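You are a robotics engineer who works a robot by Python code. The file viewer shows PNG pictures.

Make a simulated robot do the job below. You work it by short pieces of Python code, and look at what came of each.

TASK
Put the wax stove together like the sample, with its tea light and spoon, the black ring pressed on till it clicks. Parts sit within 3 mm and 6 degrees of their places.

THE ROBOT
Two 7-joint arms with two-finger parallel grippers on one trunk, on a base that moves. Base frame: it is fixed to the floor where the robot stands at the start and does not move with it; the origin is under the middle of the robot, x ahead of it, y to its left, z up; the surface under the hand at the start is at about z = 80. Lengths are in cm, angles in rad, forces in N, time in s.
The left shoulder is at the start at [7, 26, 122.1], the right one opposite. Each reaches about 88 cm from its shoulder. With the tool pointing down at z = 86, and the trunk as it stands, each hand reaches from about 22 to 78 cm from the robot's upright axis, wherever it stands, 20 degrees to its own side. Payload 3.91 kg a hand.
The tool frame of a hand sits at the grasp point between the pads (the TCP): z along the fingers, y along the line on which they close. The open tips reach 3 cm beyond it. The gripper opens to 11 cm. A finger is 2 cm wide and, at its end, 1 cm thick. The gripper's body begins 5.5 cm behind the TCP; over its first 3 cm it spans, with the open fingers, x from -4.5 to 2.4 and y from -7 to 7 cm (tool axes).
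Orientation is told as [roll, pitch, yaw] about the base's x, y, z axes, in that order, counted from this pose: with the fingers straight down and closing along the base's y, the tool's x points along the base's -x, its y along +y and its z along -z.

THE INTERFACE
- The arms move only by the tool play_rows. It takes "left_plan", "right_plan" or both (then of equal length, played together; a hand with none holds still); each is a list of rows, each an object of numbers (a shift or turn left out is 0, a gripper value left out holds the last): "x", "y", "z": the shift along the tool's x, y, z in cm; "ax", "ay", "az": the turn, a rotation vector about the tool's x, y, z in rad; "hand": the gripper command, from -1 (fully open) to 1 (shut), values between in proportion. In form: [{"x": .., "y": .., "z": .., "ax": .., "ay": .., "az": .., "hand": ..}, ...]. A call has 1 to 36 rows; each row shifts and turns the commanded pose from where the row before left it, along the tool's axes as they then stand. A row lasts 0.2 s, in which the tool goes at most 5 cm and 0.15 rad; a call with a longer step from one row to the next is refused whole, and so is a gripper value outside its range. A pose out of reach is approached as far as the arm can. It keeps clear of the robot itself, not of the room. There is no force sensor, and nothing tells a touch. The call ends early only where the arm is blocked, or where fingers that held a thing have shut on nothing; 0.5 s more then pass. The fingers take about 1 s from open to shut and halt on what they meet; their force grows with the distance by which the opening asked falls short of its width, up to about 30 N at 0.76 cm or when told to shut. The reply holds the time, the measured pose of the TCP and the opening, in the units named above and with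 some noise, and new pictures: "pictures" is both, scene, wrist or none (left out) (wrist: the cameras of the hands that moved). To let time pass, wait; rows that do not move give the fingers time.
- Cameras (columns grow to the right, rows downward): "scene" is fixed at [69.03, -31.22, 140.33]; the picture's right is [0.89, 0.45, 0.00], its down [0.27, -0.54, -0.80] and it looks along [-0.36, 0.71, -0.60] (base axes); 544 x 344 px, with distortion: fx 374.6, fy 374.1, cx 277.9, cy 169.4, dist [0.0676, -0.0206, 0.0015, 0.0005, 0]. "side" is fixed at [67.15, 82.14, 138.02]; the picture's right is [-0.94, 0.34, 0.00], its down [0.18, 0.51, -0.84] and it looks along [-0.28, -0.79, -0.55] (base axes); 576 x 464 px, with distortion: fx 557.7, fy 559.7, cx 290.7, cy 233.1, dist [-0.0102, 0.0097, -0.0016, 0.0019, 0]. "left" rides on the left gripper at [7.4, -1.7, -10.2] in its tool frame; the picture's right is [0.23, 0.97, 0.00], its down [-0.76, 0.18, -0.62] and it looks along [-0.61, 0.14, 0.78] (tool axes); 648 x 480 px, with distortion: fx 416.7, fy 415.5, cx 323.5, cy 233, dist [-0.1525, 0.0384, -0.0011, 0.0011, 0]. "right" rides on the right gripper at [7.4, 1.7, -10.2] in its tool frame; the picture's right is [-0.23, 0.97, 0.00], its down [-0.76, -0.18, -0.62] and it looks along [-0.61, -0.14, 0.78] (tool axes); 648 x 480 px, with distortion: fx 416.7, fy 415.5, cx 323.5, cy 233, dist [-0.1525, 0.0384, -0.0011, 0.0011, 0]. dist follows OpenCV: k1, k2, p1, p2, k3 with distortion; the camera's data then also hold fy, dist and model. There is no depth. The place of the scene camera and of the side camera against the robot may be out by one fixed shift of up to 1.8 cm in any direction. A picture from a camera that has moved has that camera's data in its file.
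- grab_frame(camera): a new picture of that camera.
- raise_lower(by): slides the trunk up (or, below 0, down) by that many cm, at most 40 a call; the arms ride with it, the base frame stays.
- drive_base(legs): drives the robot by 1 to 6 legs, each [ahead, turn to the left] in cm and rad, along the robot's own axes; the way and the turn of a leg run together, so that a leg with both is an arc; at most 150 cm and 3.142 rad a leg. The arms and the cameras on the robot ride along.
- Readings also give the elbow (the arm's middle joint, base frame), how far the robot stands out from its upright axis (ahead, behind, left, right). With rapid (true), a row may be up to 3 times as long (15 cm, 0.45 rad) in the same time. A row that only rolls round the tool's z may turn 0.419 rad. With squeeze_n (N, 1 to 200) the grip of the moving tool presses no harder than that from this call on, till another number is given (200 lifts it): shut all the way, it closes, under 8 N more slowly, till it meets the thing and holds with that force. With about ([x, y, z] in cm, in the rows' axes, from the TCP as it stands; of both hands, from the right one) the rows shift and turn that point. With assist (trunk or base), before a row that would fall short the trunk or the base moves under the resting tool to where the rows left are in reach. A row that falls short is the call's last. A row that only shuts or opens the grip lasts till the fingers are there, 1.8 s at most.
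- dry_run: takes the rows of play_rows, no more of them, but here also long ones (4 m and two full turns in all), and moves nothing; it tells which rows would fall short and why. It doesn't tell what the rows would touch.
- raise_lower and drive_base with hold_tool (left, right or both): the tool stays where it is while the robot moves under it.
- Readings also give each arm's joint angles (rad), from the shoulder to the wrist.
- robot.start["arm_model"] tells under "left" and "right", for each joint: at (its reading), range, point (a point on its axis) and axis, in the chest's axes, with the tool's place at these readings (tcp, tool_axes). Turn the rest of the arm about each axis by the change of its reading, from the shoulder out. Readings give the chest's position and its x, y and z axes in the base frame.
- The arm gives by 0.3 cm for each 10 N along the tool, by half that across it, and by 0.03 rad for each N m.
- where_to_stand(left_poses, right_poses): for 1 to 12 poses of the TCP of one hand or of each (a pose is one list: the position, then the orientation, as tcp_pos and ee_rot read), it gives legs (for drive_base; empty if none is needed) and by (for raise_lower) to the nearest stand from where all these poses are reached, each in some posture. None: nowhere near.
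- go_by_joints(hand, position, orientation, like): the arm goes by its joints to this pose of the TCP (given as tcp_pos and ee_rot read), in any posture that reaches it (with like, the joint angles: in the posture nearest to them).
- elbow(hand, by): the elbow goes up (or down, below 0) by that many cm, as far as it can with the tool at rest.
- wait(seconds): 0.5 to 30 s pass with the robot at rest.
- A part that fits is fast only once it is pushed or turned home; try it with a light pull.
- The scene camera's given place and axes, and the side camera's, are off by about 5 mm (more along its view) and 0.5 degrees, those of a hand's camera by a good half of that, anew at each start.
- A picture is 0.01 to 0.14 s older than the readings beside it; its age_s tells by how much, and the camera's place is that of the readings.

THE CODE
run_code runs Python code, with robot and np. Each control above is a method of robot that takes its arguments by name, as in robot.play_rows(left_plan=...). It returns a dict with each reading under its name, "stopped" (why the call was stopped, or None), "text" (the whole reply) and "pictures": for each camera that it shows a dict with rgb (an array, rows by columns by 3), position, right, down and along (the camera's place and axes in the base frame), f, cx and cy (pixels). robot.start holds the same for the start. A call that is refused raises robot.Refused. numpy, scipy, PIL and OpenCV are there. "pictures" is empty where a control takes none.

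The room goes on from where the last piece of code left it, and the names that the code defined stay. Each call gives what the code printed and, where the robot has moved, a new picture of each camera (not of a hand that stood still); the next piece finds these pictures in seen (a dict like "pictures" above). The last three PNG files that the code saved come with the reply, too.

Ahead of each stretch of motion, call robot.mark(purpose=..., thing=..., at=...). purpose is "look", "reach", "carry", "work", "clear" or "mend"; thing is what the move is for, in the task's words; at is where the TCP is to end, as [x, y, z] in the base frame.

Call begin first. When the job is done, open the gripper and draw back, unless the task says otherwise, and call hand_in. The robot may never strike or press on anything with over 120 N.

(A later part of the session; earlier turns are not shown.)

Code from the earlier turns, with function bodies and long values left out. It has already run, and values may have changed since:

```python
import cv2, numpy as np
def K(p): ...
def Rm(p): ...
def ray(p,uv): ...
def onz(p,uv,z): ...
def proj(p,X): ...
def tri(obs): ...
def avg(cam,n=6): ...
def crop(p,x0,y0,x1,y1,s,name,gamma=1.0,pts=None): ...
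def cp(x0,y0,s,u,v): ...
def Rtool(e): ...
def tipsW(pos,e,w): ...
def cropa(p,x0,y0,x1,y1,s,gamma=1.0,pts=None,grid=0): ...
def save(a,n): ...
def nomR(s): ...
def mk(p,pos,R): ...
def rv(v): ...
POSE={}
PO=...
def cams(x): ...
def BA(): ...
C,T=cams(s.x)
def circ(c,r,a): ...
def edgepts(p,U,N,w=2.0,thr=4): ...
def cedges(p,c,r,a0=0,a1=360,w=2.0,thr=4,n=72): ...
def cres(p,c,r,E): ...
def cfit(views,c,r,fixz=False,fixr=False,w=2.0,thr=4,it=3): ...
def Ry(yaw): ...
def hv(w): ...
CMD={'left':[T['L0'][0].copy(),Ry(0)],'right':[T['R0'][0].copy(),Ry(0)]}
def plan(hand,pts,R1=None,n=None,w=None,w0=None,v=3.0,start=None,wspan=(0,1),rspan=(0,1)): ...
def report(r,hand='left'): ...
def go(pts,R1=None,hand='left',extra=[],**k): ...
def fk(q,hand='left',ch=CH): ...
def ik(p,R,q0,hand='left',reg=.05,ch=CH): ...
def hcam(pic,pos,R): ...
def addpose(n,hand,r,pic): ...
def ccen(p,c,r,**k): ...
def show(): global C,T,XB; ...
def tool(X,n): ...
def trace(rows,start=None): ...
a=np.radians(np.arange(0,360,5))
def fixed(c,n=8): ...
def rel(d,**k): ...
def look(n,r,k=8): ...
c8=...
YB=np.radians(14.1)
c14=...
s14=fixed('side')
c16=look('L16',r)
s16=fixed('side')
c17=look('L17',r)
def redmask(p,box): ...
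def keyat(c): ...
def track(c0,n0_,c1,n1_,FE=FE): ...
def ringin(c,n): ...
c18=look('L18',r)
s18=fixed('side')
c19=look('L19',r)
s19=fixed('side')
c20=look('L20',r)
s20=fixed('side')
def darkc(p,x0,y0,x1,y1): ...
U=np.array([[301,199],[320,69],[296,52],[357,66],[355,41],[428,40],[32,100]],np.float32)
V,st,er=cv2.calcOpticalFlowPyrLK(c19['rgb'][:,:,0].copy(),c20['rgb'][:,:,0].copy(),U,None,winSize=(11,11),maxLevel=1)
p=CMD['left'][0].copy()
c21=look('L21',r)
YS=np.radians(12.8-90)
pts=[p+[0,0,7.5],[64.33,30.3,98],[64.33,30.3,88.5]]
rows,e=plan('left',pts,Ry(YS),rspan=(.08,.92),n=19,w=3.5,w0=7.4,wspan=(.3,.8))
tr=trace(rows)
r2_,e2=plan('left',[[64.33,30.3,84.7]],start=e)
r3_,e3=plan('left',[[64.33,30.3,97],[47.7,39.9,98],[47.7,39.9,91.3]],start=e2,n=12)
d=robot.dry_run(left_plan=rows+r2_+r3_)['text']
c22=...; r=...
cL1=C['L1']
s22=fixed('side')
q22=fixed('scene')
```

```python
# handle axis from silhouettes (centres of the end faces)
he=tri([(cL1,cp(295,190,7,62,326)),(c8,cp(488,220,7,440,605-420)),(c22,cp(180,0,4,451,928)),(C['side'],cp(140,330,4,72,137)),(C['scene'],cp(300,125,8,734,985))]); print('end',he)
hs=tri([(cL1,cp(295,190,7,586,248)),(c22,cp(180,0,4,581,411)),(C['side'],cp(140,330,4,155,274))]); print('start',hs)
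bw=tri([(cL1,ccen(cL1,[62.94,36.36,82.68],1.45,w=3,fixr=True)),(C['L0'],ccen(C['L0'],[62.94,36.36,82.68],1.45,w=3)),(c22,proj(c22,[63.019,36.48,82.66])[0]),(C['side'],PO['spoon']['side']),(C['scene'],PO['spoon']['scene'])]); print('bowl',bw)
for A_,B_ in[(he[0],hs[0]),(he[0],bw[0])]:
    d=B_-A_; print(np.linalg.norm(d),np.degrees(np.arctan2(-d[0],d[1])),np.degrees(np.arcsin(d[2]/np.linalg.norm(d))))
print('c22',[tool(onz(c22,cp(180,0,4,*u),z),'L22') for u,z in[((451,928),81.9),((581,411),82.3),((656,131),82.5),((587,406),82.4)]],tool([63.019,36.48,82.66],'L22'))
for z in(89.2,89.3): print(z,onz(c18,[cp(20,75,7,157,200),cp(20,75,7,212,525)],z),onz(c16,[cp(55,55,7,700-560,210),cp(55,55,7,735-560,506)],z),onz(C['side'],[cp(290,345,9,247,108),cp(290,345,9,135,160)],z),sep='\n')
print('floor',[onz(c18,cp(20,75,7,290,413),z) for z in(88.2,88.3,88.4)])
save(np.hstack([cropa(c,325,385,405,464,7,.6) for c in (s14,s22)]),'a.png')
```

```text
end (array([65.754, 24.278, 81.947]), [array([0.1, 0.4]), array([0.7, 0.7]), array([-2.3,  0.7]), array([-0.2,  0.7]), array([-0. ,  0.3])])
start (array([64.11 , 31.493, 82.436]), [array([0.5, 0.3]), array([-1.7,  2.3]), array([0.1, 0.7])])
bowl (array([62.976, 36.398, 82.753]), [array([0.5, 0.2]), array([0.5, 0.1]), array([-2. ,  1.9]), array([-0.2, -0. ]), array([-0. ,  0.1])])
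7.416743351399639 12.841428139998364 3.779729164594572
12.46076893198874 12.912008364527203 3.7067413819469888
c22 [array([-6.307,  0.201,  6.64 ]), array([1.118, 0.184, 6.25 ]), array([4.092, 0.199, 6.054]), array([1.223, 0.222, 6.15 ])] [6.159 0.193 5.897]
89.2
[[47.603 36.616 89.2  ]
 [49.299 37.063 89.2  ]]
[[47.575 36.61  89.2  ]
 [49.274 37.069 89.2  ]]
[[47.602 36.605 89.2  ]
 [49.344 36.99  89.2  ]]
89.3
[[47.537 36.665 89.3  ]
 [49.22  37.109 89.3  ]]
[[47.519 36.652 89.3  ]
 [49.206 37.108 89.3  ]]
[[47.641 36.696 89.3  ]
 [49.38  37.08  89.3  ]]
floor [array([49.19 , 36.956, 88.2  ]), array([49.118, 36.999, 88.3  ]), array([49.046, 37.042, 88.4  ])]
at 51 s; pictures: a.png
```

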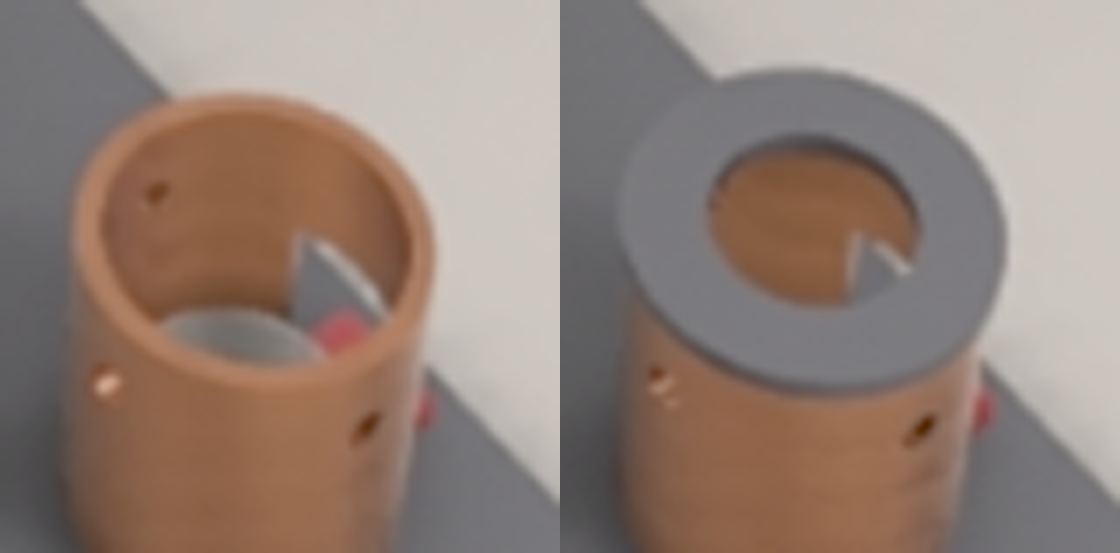

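```python
Rg=Ry(np.radians(12.85-90))@rv([0,np.radians(3.75),0]); pg=np.array([64.38,30.36,82.37])-2.35*Rg[:,2]; print(pg,Rg[:,0])
robot.mark(purpose='reach',thing='spoon',at=[float(v) for v in pg])
rows,e=plan('left',[pg],Rg,n=6,w=2.4,w0=3.5)
r=robot.play_rows(left_plan=rows+[{'hand':1}],squeeze_n=22); CMD['left']=e; report(r)
c23=look('L23',r); crop(c23,200,0,480,290,4,'a.png',.7)
```

```text
[64.414 30.21  84.715] [-0.222  0.973  0.065]
stopped None cmd [64.414 30.21  84.715] [ 0.     0.065 -1.347] read [64.27, 30.32, 84.79] [-0.002, 0.063, -1.349] w 1.1
L23 [64.27 30.32 84.79] [64.45 30.39 84.78] [-0.002  0.001 -0.001]
at 54 s; pictures: scene, left, side, a.png
```

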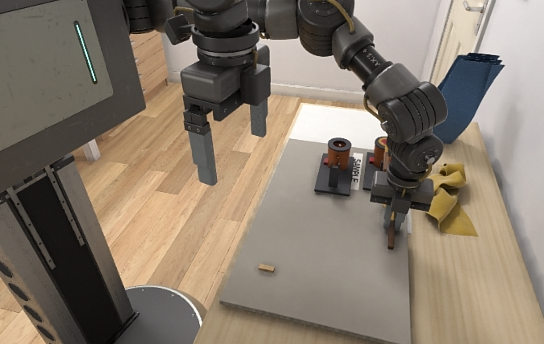

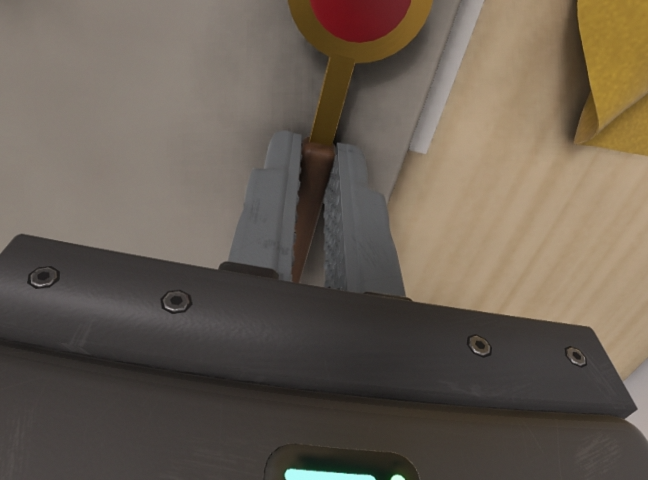

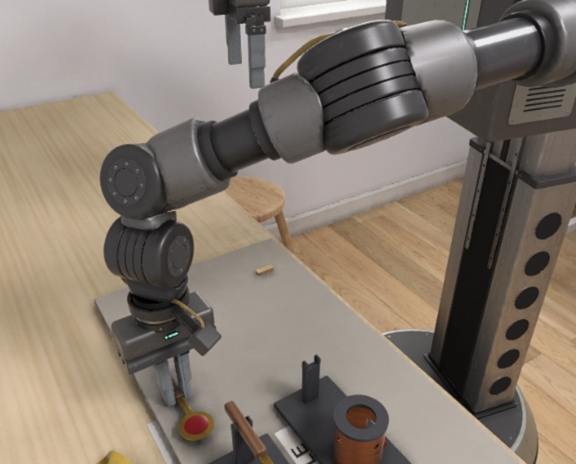

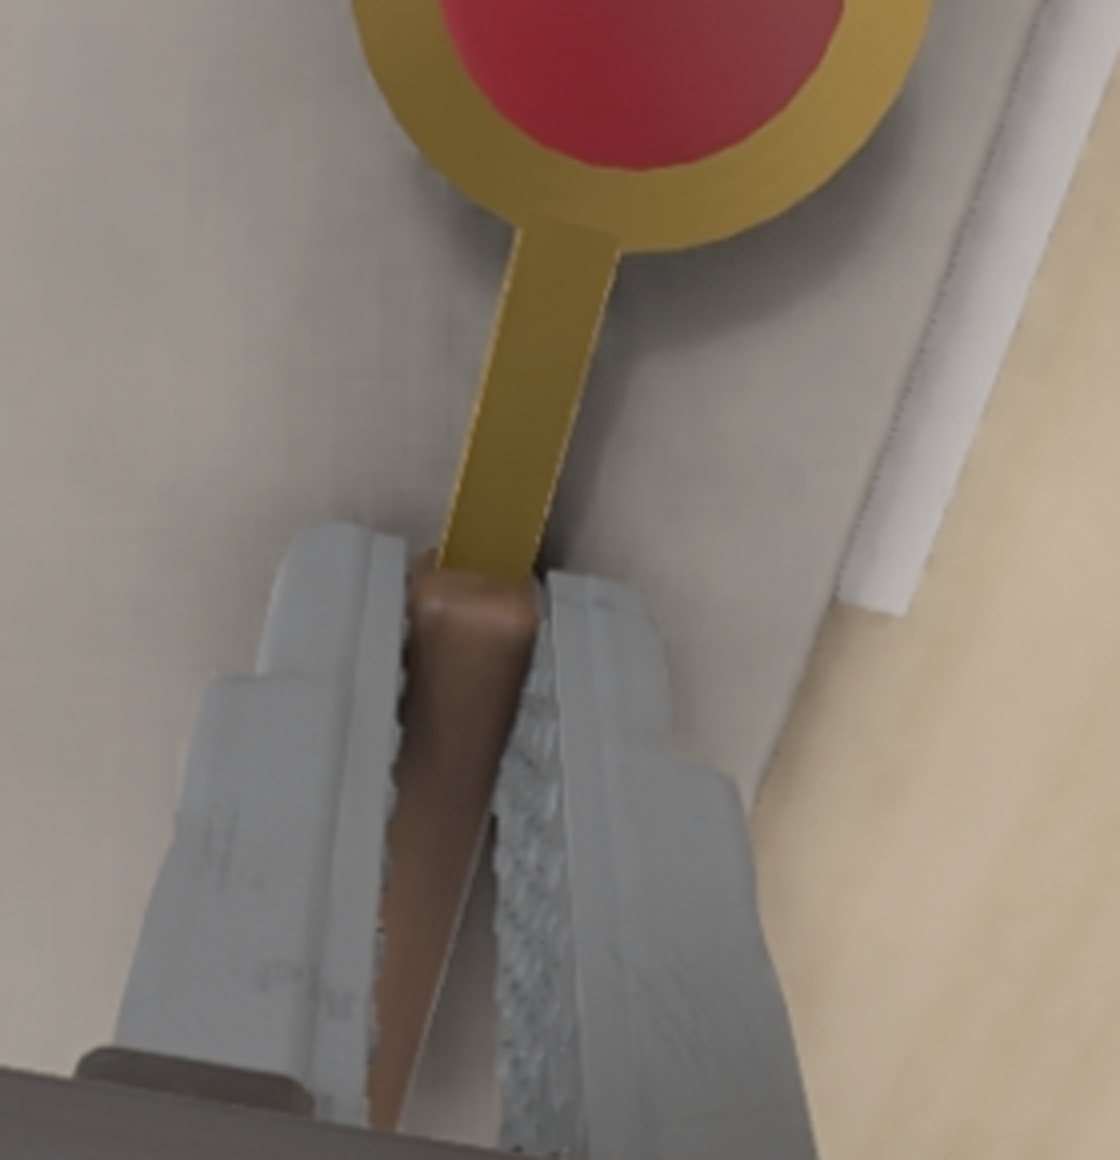

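```python
def tcam(c): return hcam(c,np.zeros(3),Ry(0))
def bowlin(c):
    t=tcam(c); x1=cfit([(t,-65,75)],[-6.1,0,-2.35],1.45,fixr=True,w=8)[0]; x2=cfit([(t,-65,-20),(t,20,80)],x1[:3],2.1,fixr=True,w=3)[0]
    x3=cfit([(t,-65,-20),(t,20,80)],[x2[0],x2[1],-2.35],2.1,fixz=True,w=3)[0]
    return x1,x2,x3
print(bowlin(c23))
YP=np.radians(13.6-90); Rp=Ry(YP)
pp=np.array([46.27,45.87,0])-6.1*Rp[:,0]; pp[2]=93.6; print(pp)
p=CMD['left'][0].copy()
pts=[p+[0,-.3,9],p+[-1,0,12.5],[pp[0],pp[1],98],pp]
rows,e=plan('left',pts,Rp,v=2.3); tr=trace(rows); print(tr)
assert all(q[2]>94.3 for q in tr if np.linalg.norm(q[:2]-p[:2])>1.2 and q[0]>52)
robot.mark(purpose='carry',thing='spoon',at=[float(pp[0]),float(pp[1]),91.2])
r=go(pts,Rp,v=2.3); c24=look('L24',r); print(bowlin(c24))
crop(c24,200,0,480,290,4,'a.png',.6)
s24=fixed('side'); q24=fixed('scene')
crop(q24,310,115,375,200,12,'b.png',.7); crop(s24,280,320,410,464,7,'c.png',.7)
```

```text
(array([-6.098, -0.016, -2.182,  1.45 ]), array([-6.074,  0.011, -2.41 ,  2.1  ]), array([-6.08 ,  0.004, -2.35 ,  2.09 ]))
[47.704 39.941 93.6  ]
[[64.414 30.197 85.126]
 [64.41  30.16  86.282]
 [64.394 30.107 88.07 ]
 [64.346 30.05  90.373]
 [64.223 30.011 93.076]
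 [63.621 30.199 95.937]
 [61.075 31.69  96.993]
 [58.347 33.355 97.402]
 [55.659 35.014 97.602]
 [53.116 36.589 97.602]
 [50.838 38.    97.246]
 [49.025 39.123 96.402]
 [47.995 39.761 95.115]
 [47.722 39.93  94.01 ]
 [47.704 39.941 93.6  ]]
stopped None cmd [47.704 39.941 93.6  ] [ 0.     0.    -1.333] read [47.68, 39.82, 93.73] [-0.007, 0.002, -1.334] w 1.1
L24 [47.68 39.82 93.73] [47.63 39.99 93.66] [-0.002  0.002  0.001]
(array([-6.103, -0.023, -2.163,  1.45 ]), array([-6.08 ,  0.003, -2.382,  2.1  ]), array([-6.082, -0.001, -2.35 ,  2.095]))
at 57 s; pictures: scene, left, side, a.png, b.png, c.png
```

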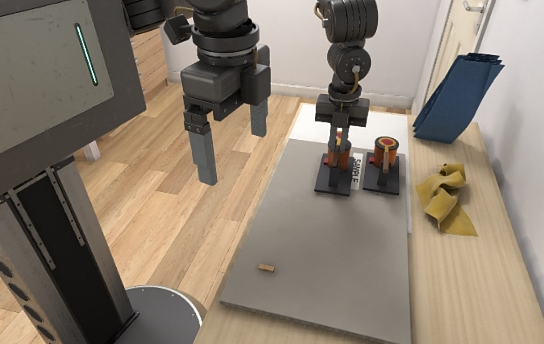

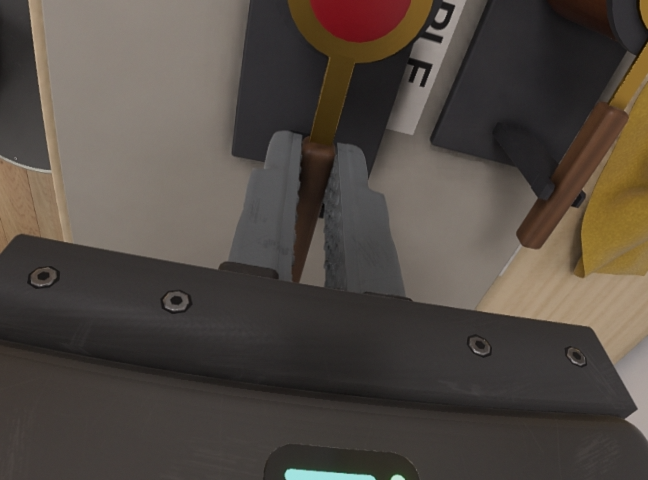

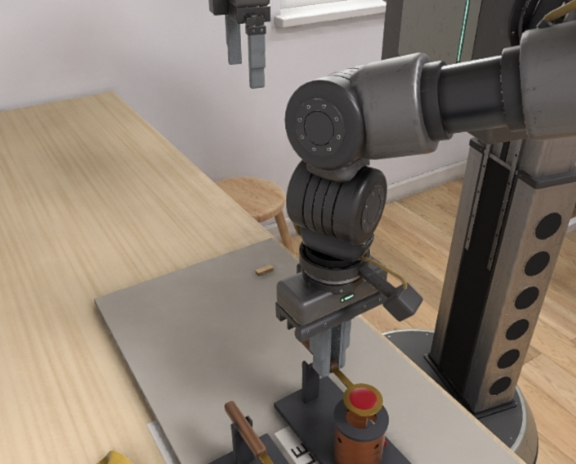

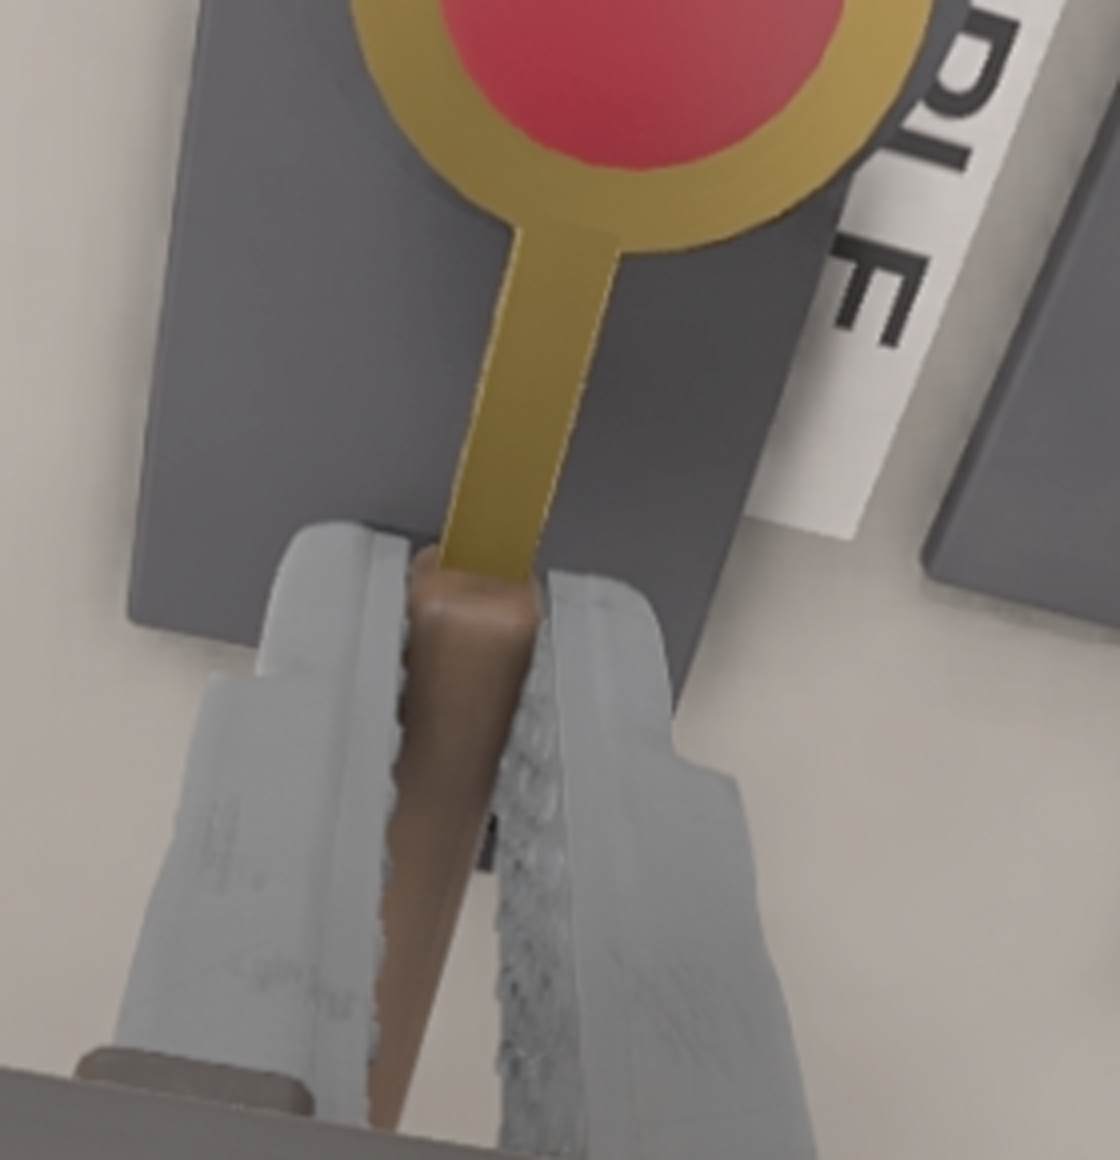

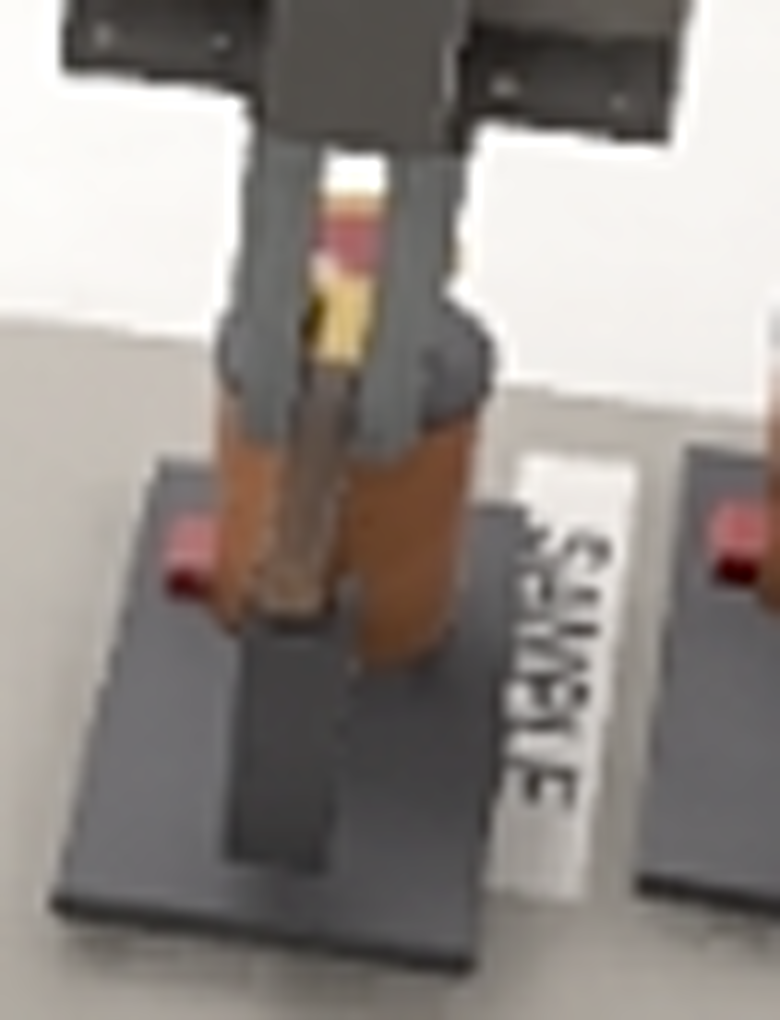

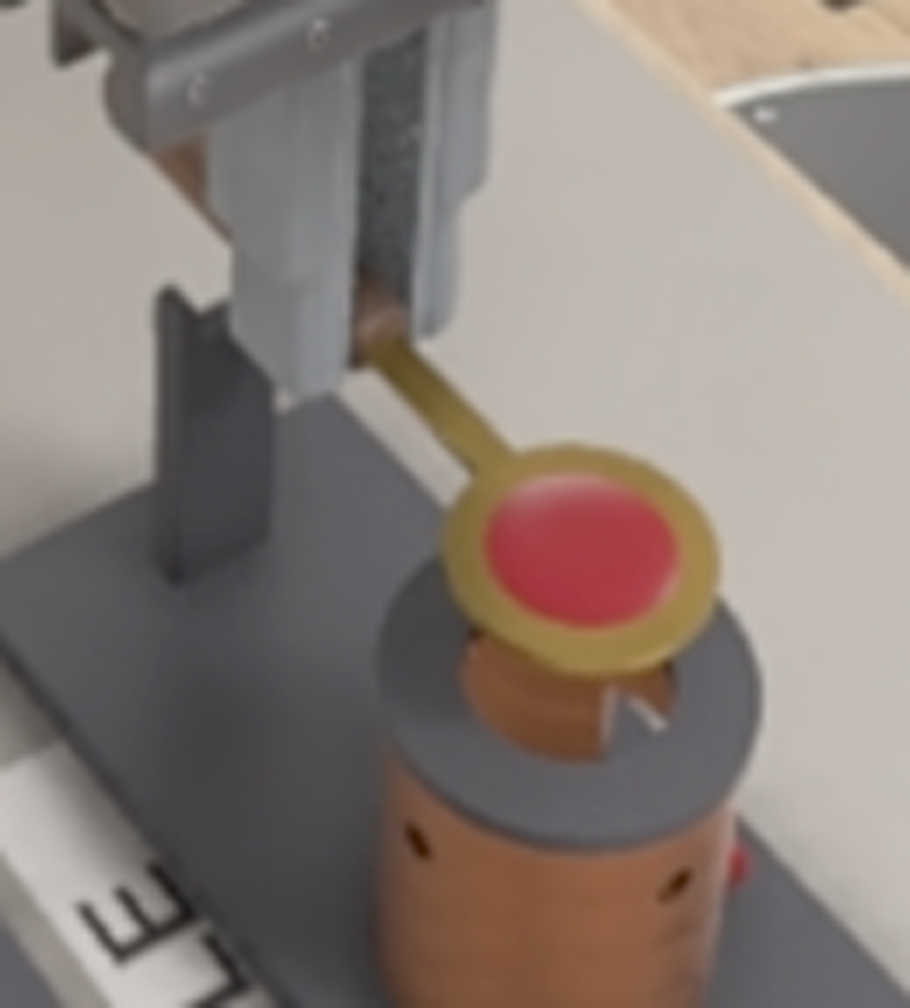

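```python
p24,R24=POSE['L24'][1:3]
for X,u in[([44.923,33.832,82.254],(125,622)),([54.14,39.515,81.394],(855,541)),([55.118,39.807,82.185],(930,578))]:
    print(onz(c24,cp(200,0,4,*u),X[2])-X)
b=p24+R24@[6.08,0,2.35]; print('bowl',b,'at fork',p24+R24@[-3.22,0,2.35])
print('side bowl',cfit([s24],b,1.45,fixz=True,w=3)[:2])
x,m,E=cfit([(c24,-140,-85),(c24,-60,-20)],[46.27,45.87,88.72],2.98,fixz=True,fixr=True,w=3,thr=1); print('ring',x,m)
print('prong',onz(c24,cp(200,0,4,487,871),89.2))
im=c24['rgb'].astype(float); q=dict(c24); q['rgb']=np.clip((im-15)*4.5,0,255).astype(np.uint8)
crop(q,260,0,460,100,6,'a.png',1,proj(c24,circ([46.27,45.87,88.72],2.98,a)))
```

```text
[-0.016  0.004  0.   ]
[0.071 0.077 0.   ]
[0.083 0.056 0.   ]
bowl [46.226 45.776 91.378] at fork [48.405 36.735 91.355]
side bowl (array([46.152, 45.734, 91.378,  1.452]), np.float64(0.19025291519756163))
ring [46.251 45.963 88.72   2.98 ] 0.3074012275118394
prong [49.546 36.724 89.2  ]
at 57 s; pictures: a.png
```

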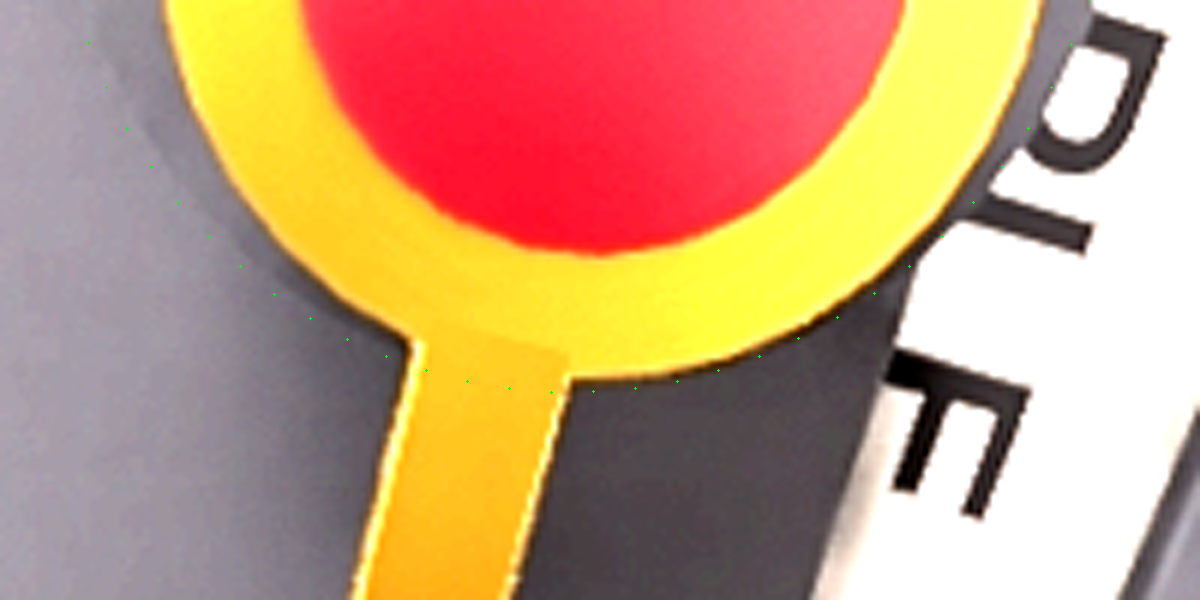

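```python
r=rel([.03,.09,-1.3],n=3); c25=look('L25',r); p25,R25=POSE['L25'][1:3]
b=p25+R25@[6.08,0,2.35]; print('bowl',b,'at fork',p25+R25@[-3.22,0,2.35])
x,m,E=cfit([(c25,-140,-90),(c25,-55,-15)],[46.27,45.87,88.72],2.98,fixz=True,fixr=True,w=4,thr=1); print('ring',x,m)
s25=fixed('side'); print('side bowl',cfit([s25],b,1.45,fixz=True,w=3)[:2])
q=dict(c25); q['rgb']=np.clip((c25['rgb'].astype(float)-15)*3,0,255).astype(np.uint8)
crop(q,260,0,460,100,6,'a.png',1,np.r_[E[0],E[1]])
ex=np.array([np.cos(YB),np.sin(YB),0]); ey=np.array([-np.sin(YB),np.cos(YB),0]); F=np.array([48.45,36.83,89.2])
PR=[F+i*ex+j*ey for i in(-1.07,-.68,.68,1.07) for j in(-.4,.4)]
LM=[[44.923,33.832,82.254],[54.14,39.515,81.394],[55.118,39.807,82.185]]
crop(c25,215,120,455,280,5,'b.png',.7,proj(c25,PR+LM))
```

```text
stopped None cmd [47.734 40.031 92.3  ] [ 0.     0.    -1.333] read [47.66, 40.1, 92.47] [-0.005, 0.002, -1.336] w 1.1
L25 [47.66 40.1  92.47] [47.78 40.23 92.48] [-0.003  0.001 -0.002]
bowl [46.262 46.048 90.14 ] at fork [48.43  37.004 90.114]
ring [46.359 45.99  88.72   2.98 ] 0.2159492063639269
side bowl (array([46.205, 45.989, 90.14 ,  1.451]), np.float64(0.19999477544381244))
at 58 s; pictures: scene, left, side, a.png, b.png
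```

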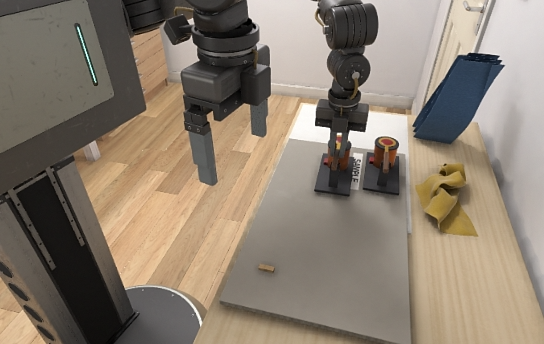

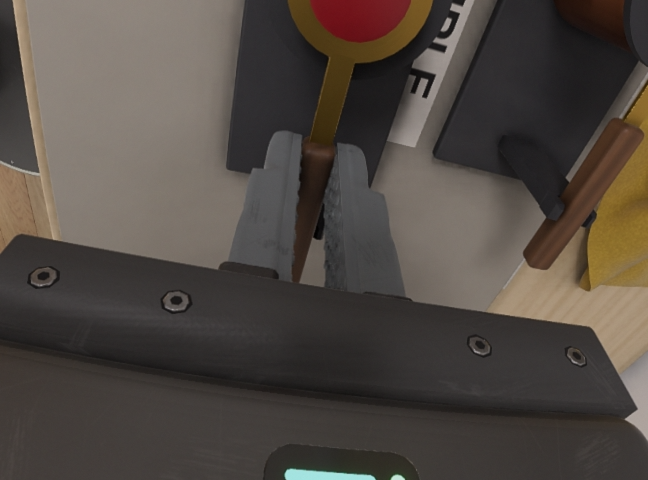

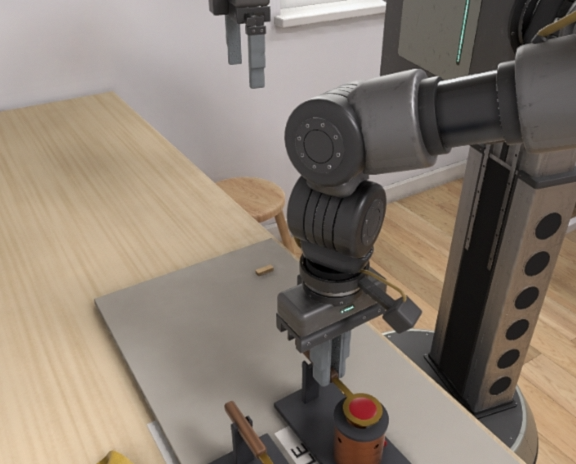

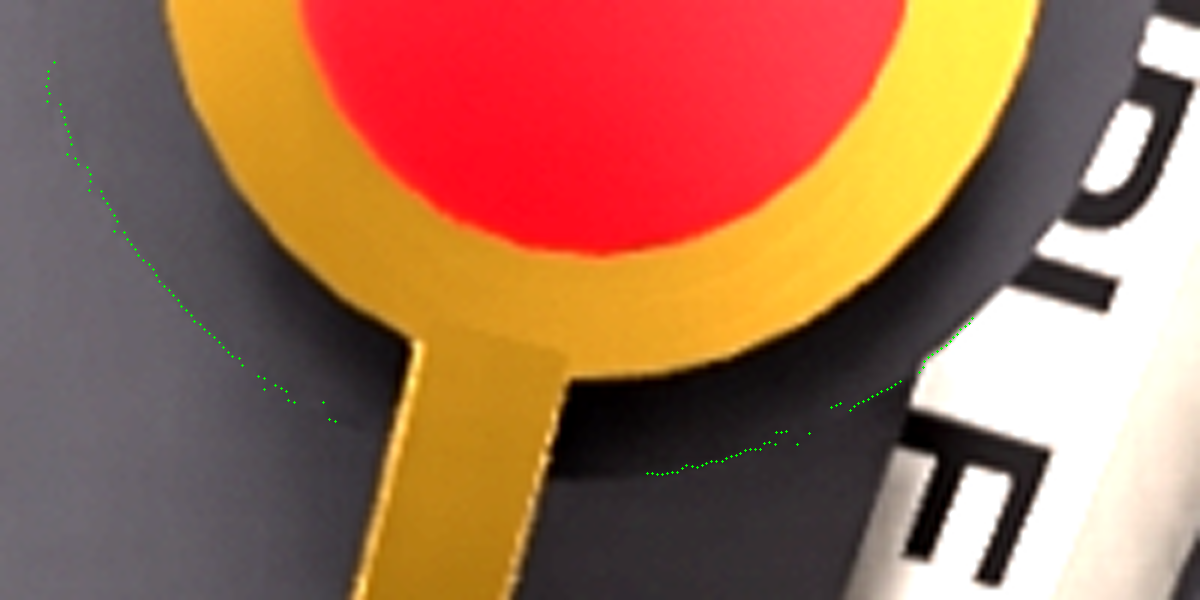

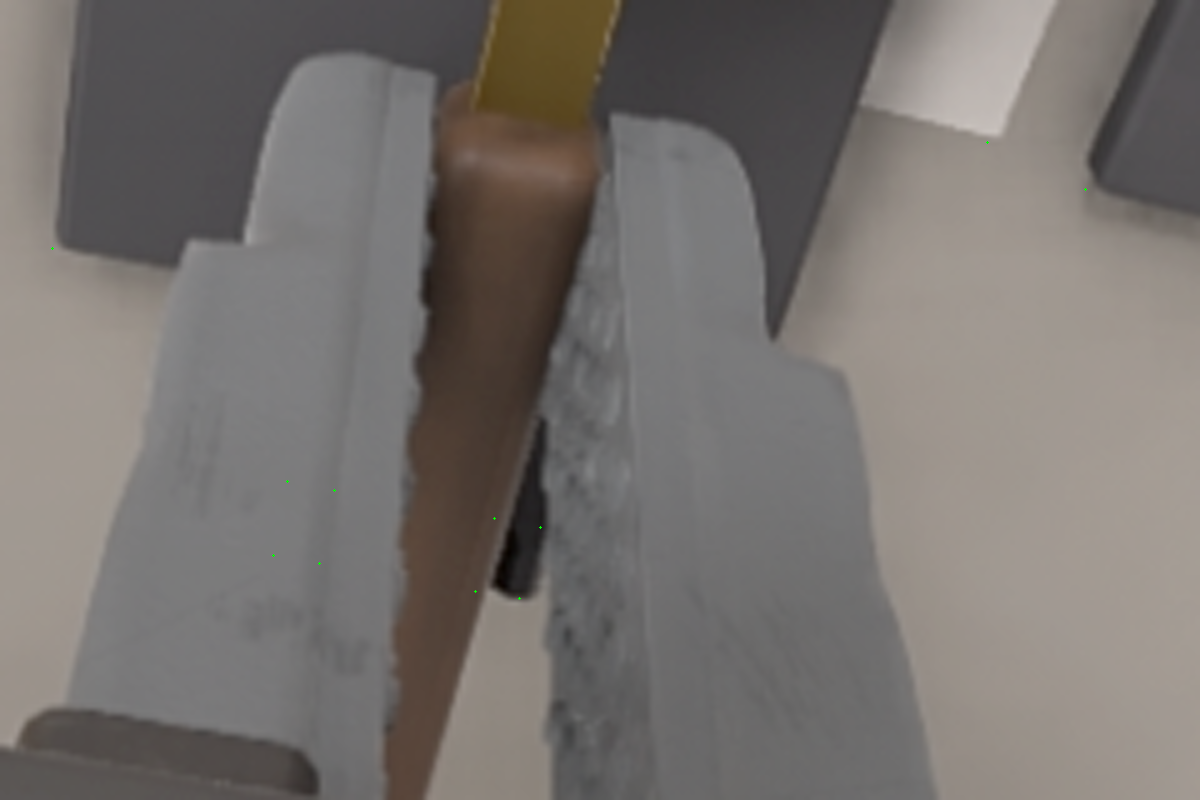

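```python
p=CMD['left'][0]
r=go([p+[.09,-.07,-.15],p+[.09,-.07,-1.15]],n=5); c26=look('L26',r); p26,R26=POSE['L26'][1:3]
b=p26+R26@[6.08,0,2.35]; print('bowl',b,bowlin(c26))
x,m,E=cfit([(c26,-140,-90),(c26,-55,-5)],[46.3,45.93,88.72],2.98,fixz=True,w=4,thr=1); print('ring',x,m)
s26=fixed('side'); q26=fixed('scene'); print('side bowl',cfit([s26],[46.25,45.9,88.97],1.45,fixz=True,w=3)[:2])
crop(c26,200,0,480,290,4,'a.png',.6); crop(q26,310,120,405,200,12,'b.png',.7); crop(s26,280,330,410,464,7,'c.png',.7)
```

```text
stopped None cmd [47.824 39.961 91.15 ] [ 0.     0.    -1.333] read [47.83, 39.95, 91.29] [-0.005, 0.002, -1.334] w 1.1
L26 [47.83 39.95 91.29] [47.91 40.09 91.3 ] [-0.003  0.002 -0.   ]
bowl [46.411 45.899 88.96 ] (array([-6.103, -0.025, -2.158,  1.45 ]), array([-6.078,  0.002, -2.388,  2.1  ]), array([-6.081, -0.002, -2.35 ,  2.094]))
ring [46.351 45.922 88.72   2.974] 0.10059405183269429
side bowl (array([46.3  , 45.842, 88.97 ,  1.455]), np.float64(0.19120622623962663))
at 59 s; pictures: scene, left, side, a.png, b.png, c.png
```

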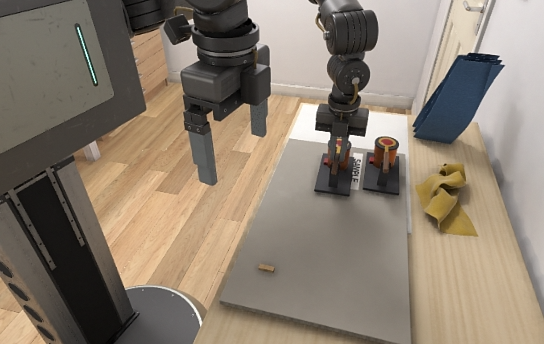

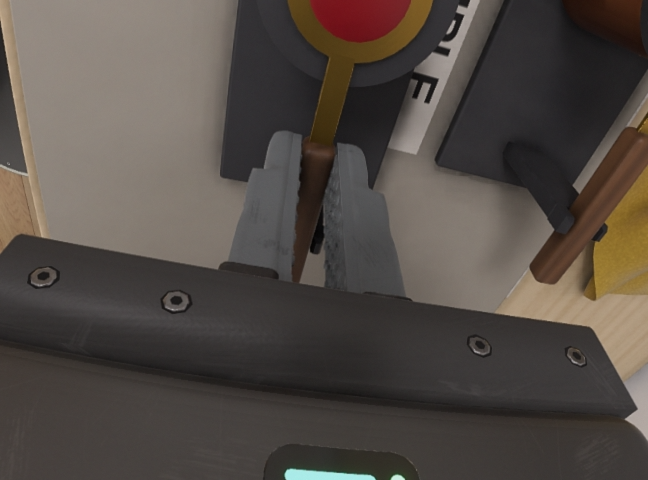

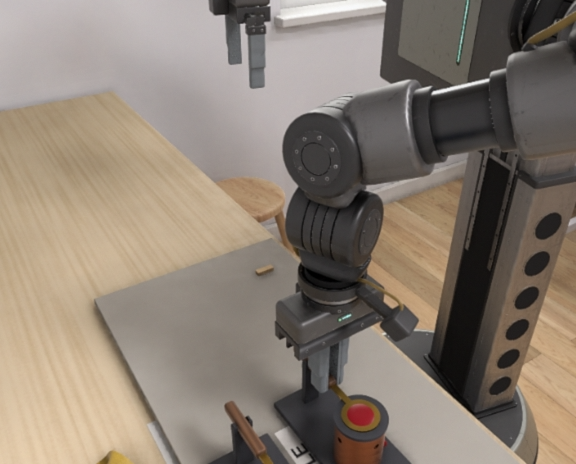

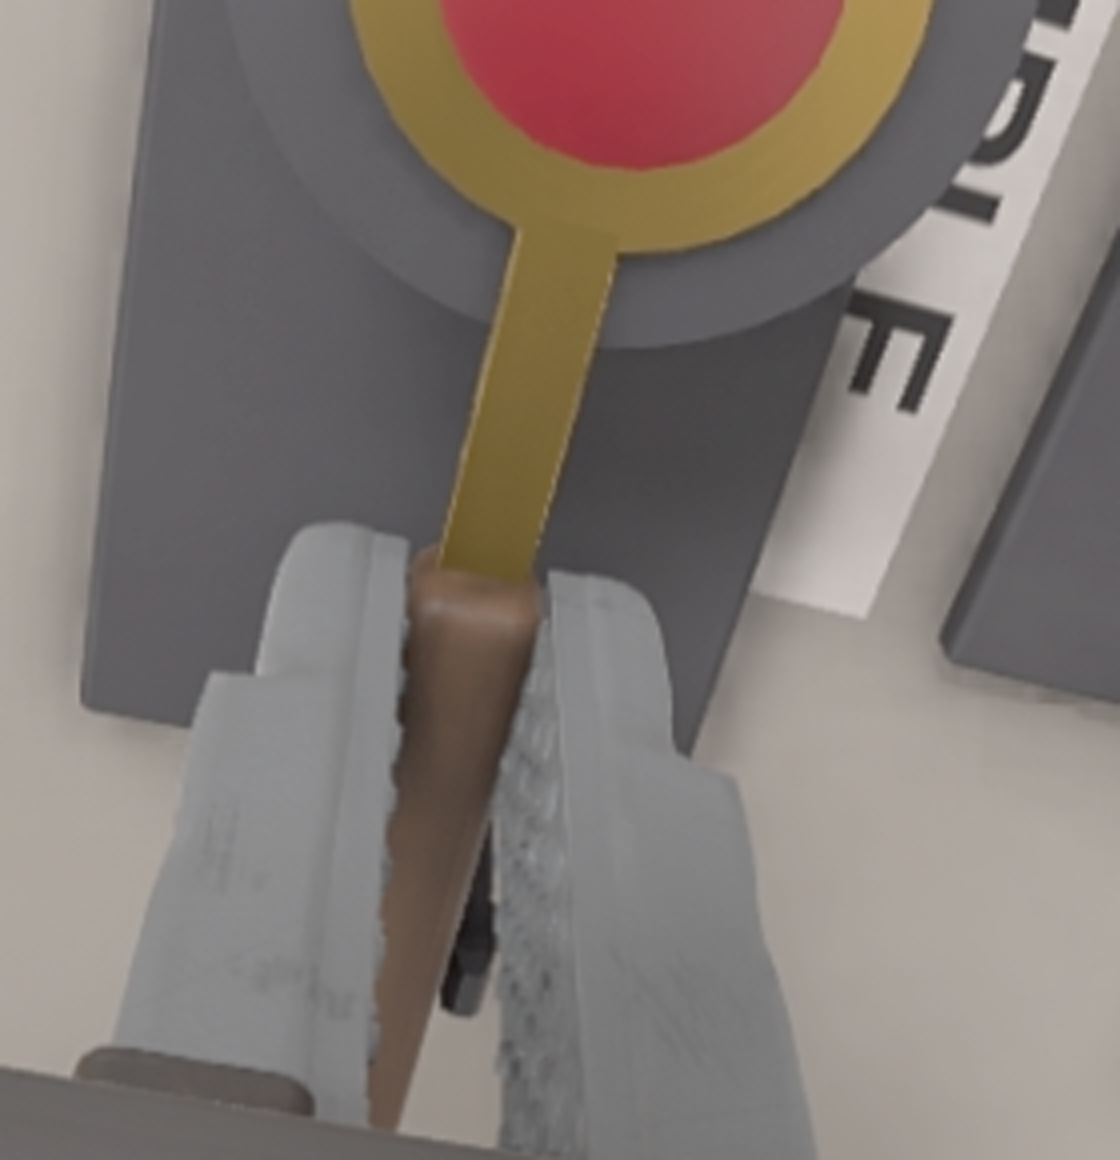

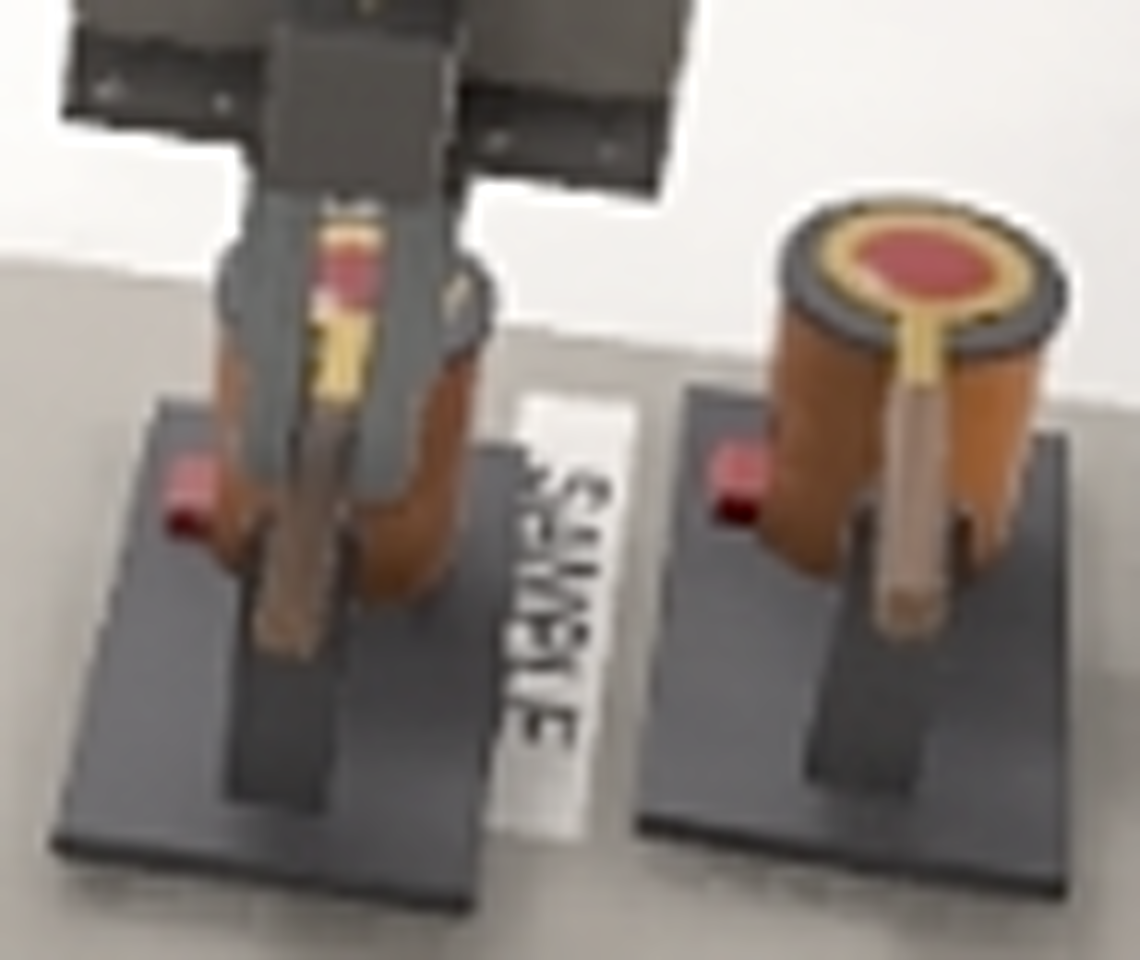

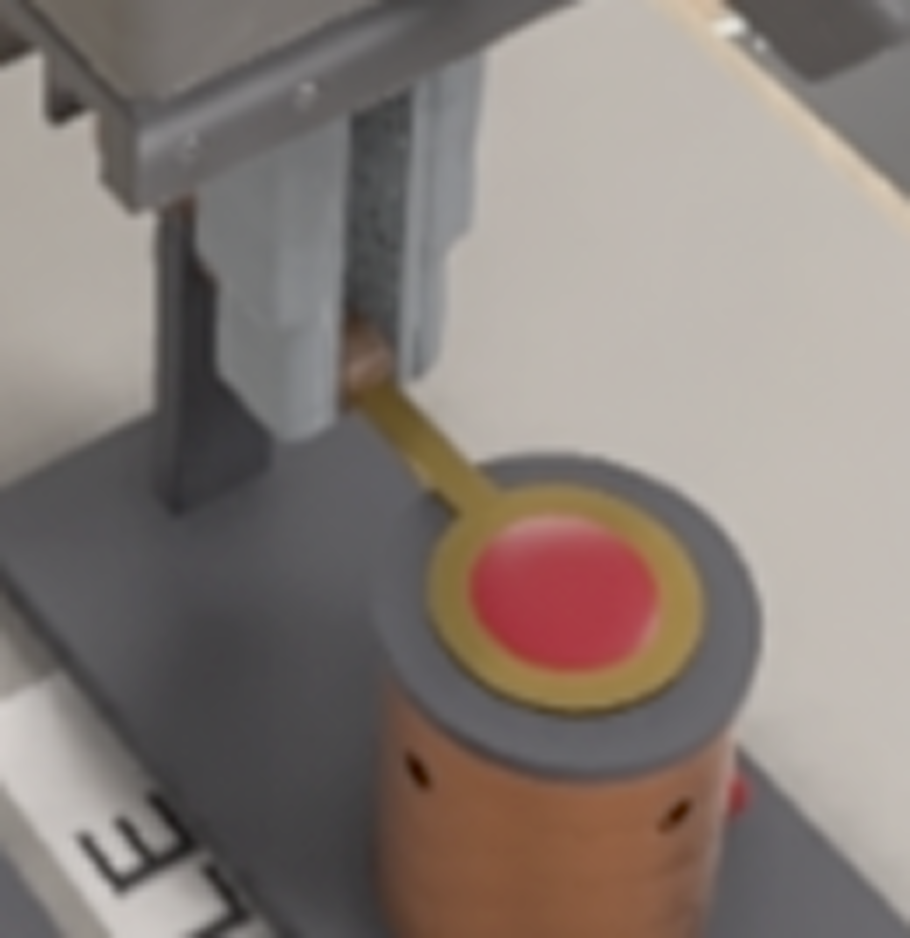

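```python
p=CMD['left'][0].copy()
robot.mark(purpose='clear',thing='spoon',at=[43.,47.,106.])
ra,e=plan('left',[p+[-.08,.01,-.06]],n=2)
rb,e2=plan('left',[e[0]+[0,0,10],[43,47,106]],start=e,w=11,w0=3.2,wspan=(.3,1),v=2.0)
r=robot.play_rows(left_plan=ra+[{'hand':hv(3.2)}]+rb); CMD['left']=e2; report(r)
c27=look('L27',r); s27=fixed('side'); q27=fixed('scene')
crop(c27,260,0,600,260,3,'a.png',.6); crop(q27,310,120,405,200,12,'b.png',.7); crop(s27,210,330,420,464,5,'c.png',.7)
```

```text
stopped None cmd [ 43.  47. 106.] [ 0.     0.    -1.333] read [42.93, 47.03, 106.12] [0.0, -0.002, -1.336] w 10.98
L27 [ 42.93  47.03 106.12] [ 43.02  47.2  106.2 ] [0.003 0.    0.002]
at 63 s; pictures: scene, left, side, a.png, b.png, c.png
```

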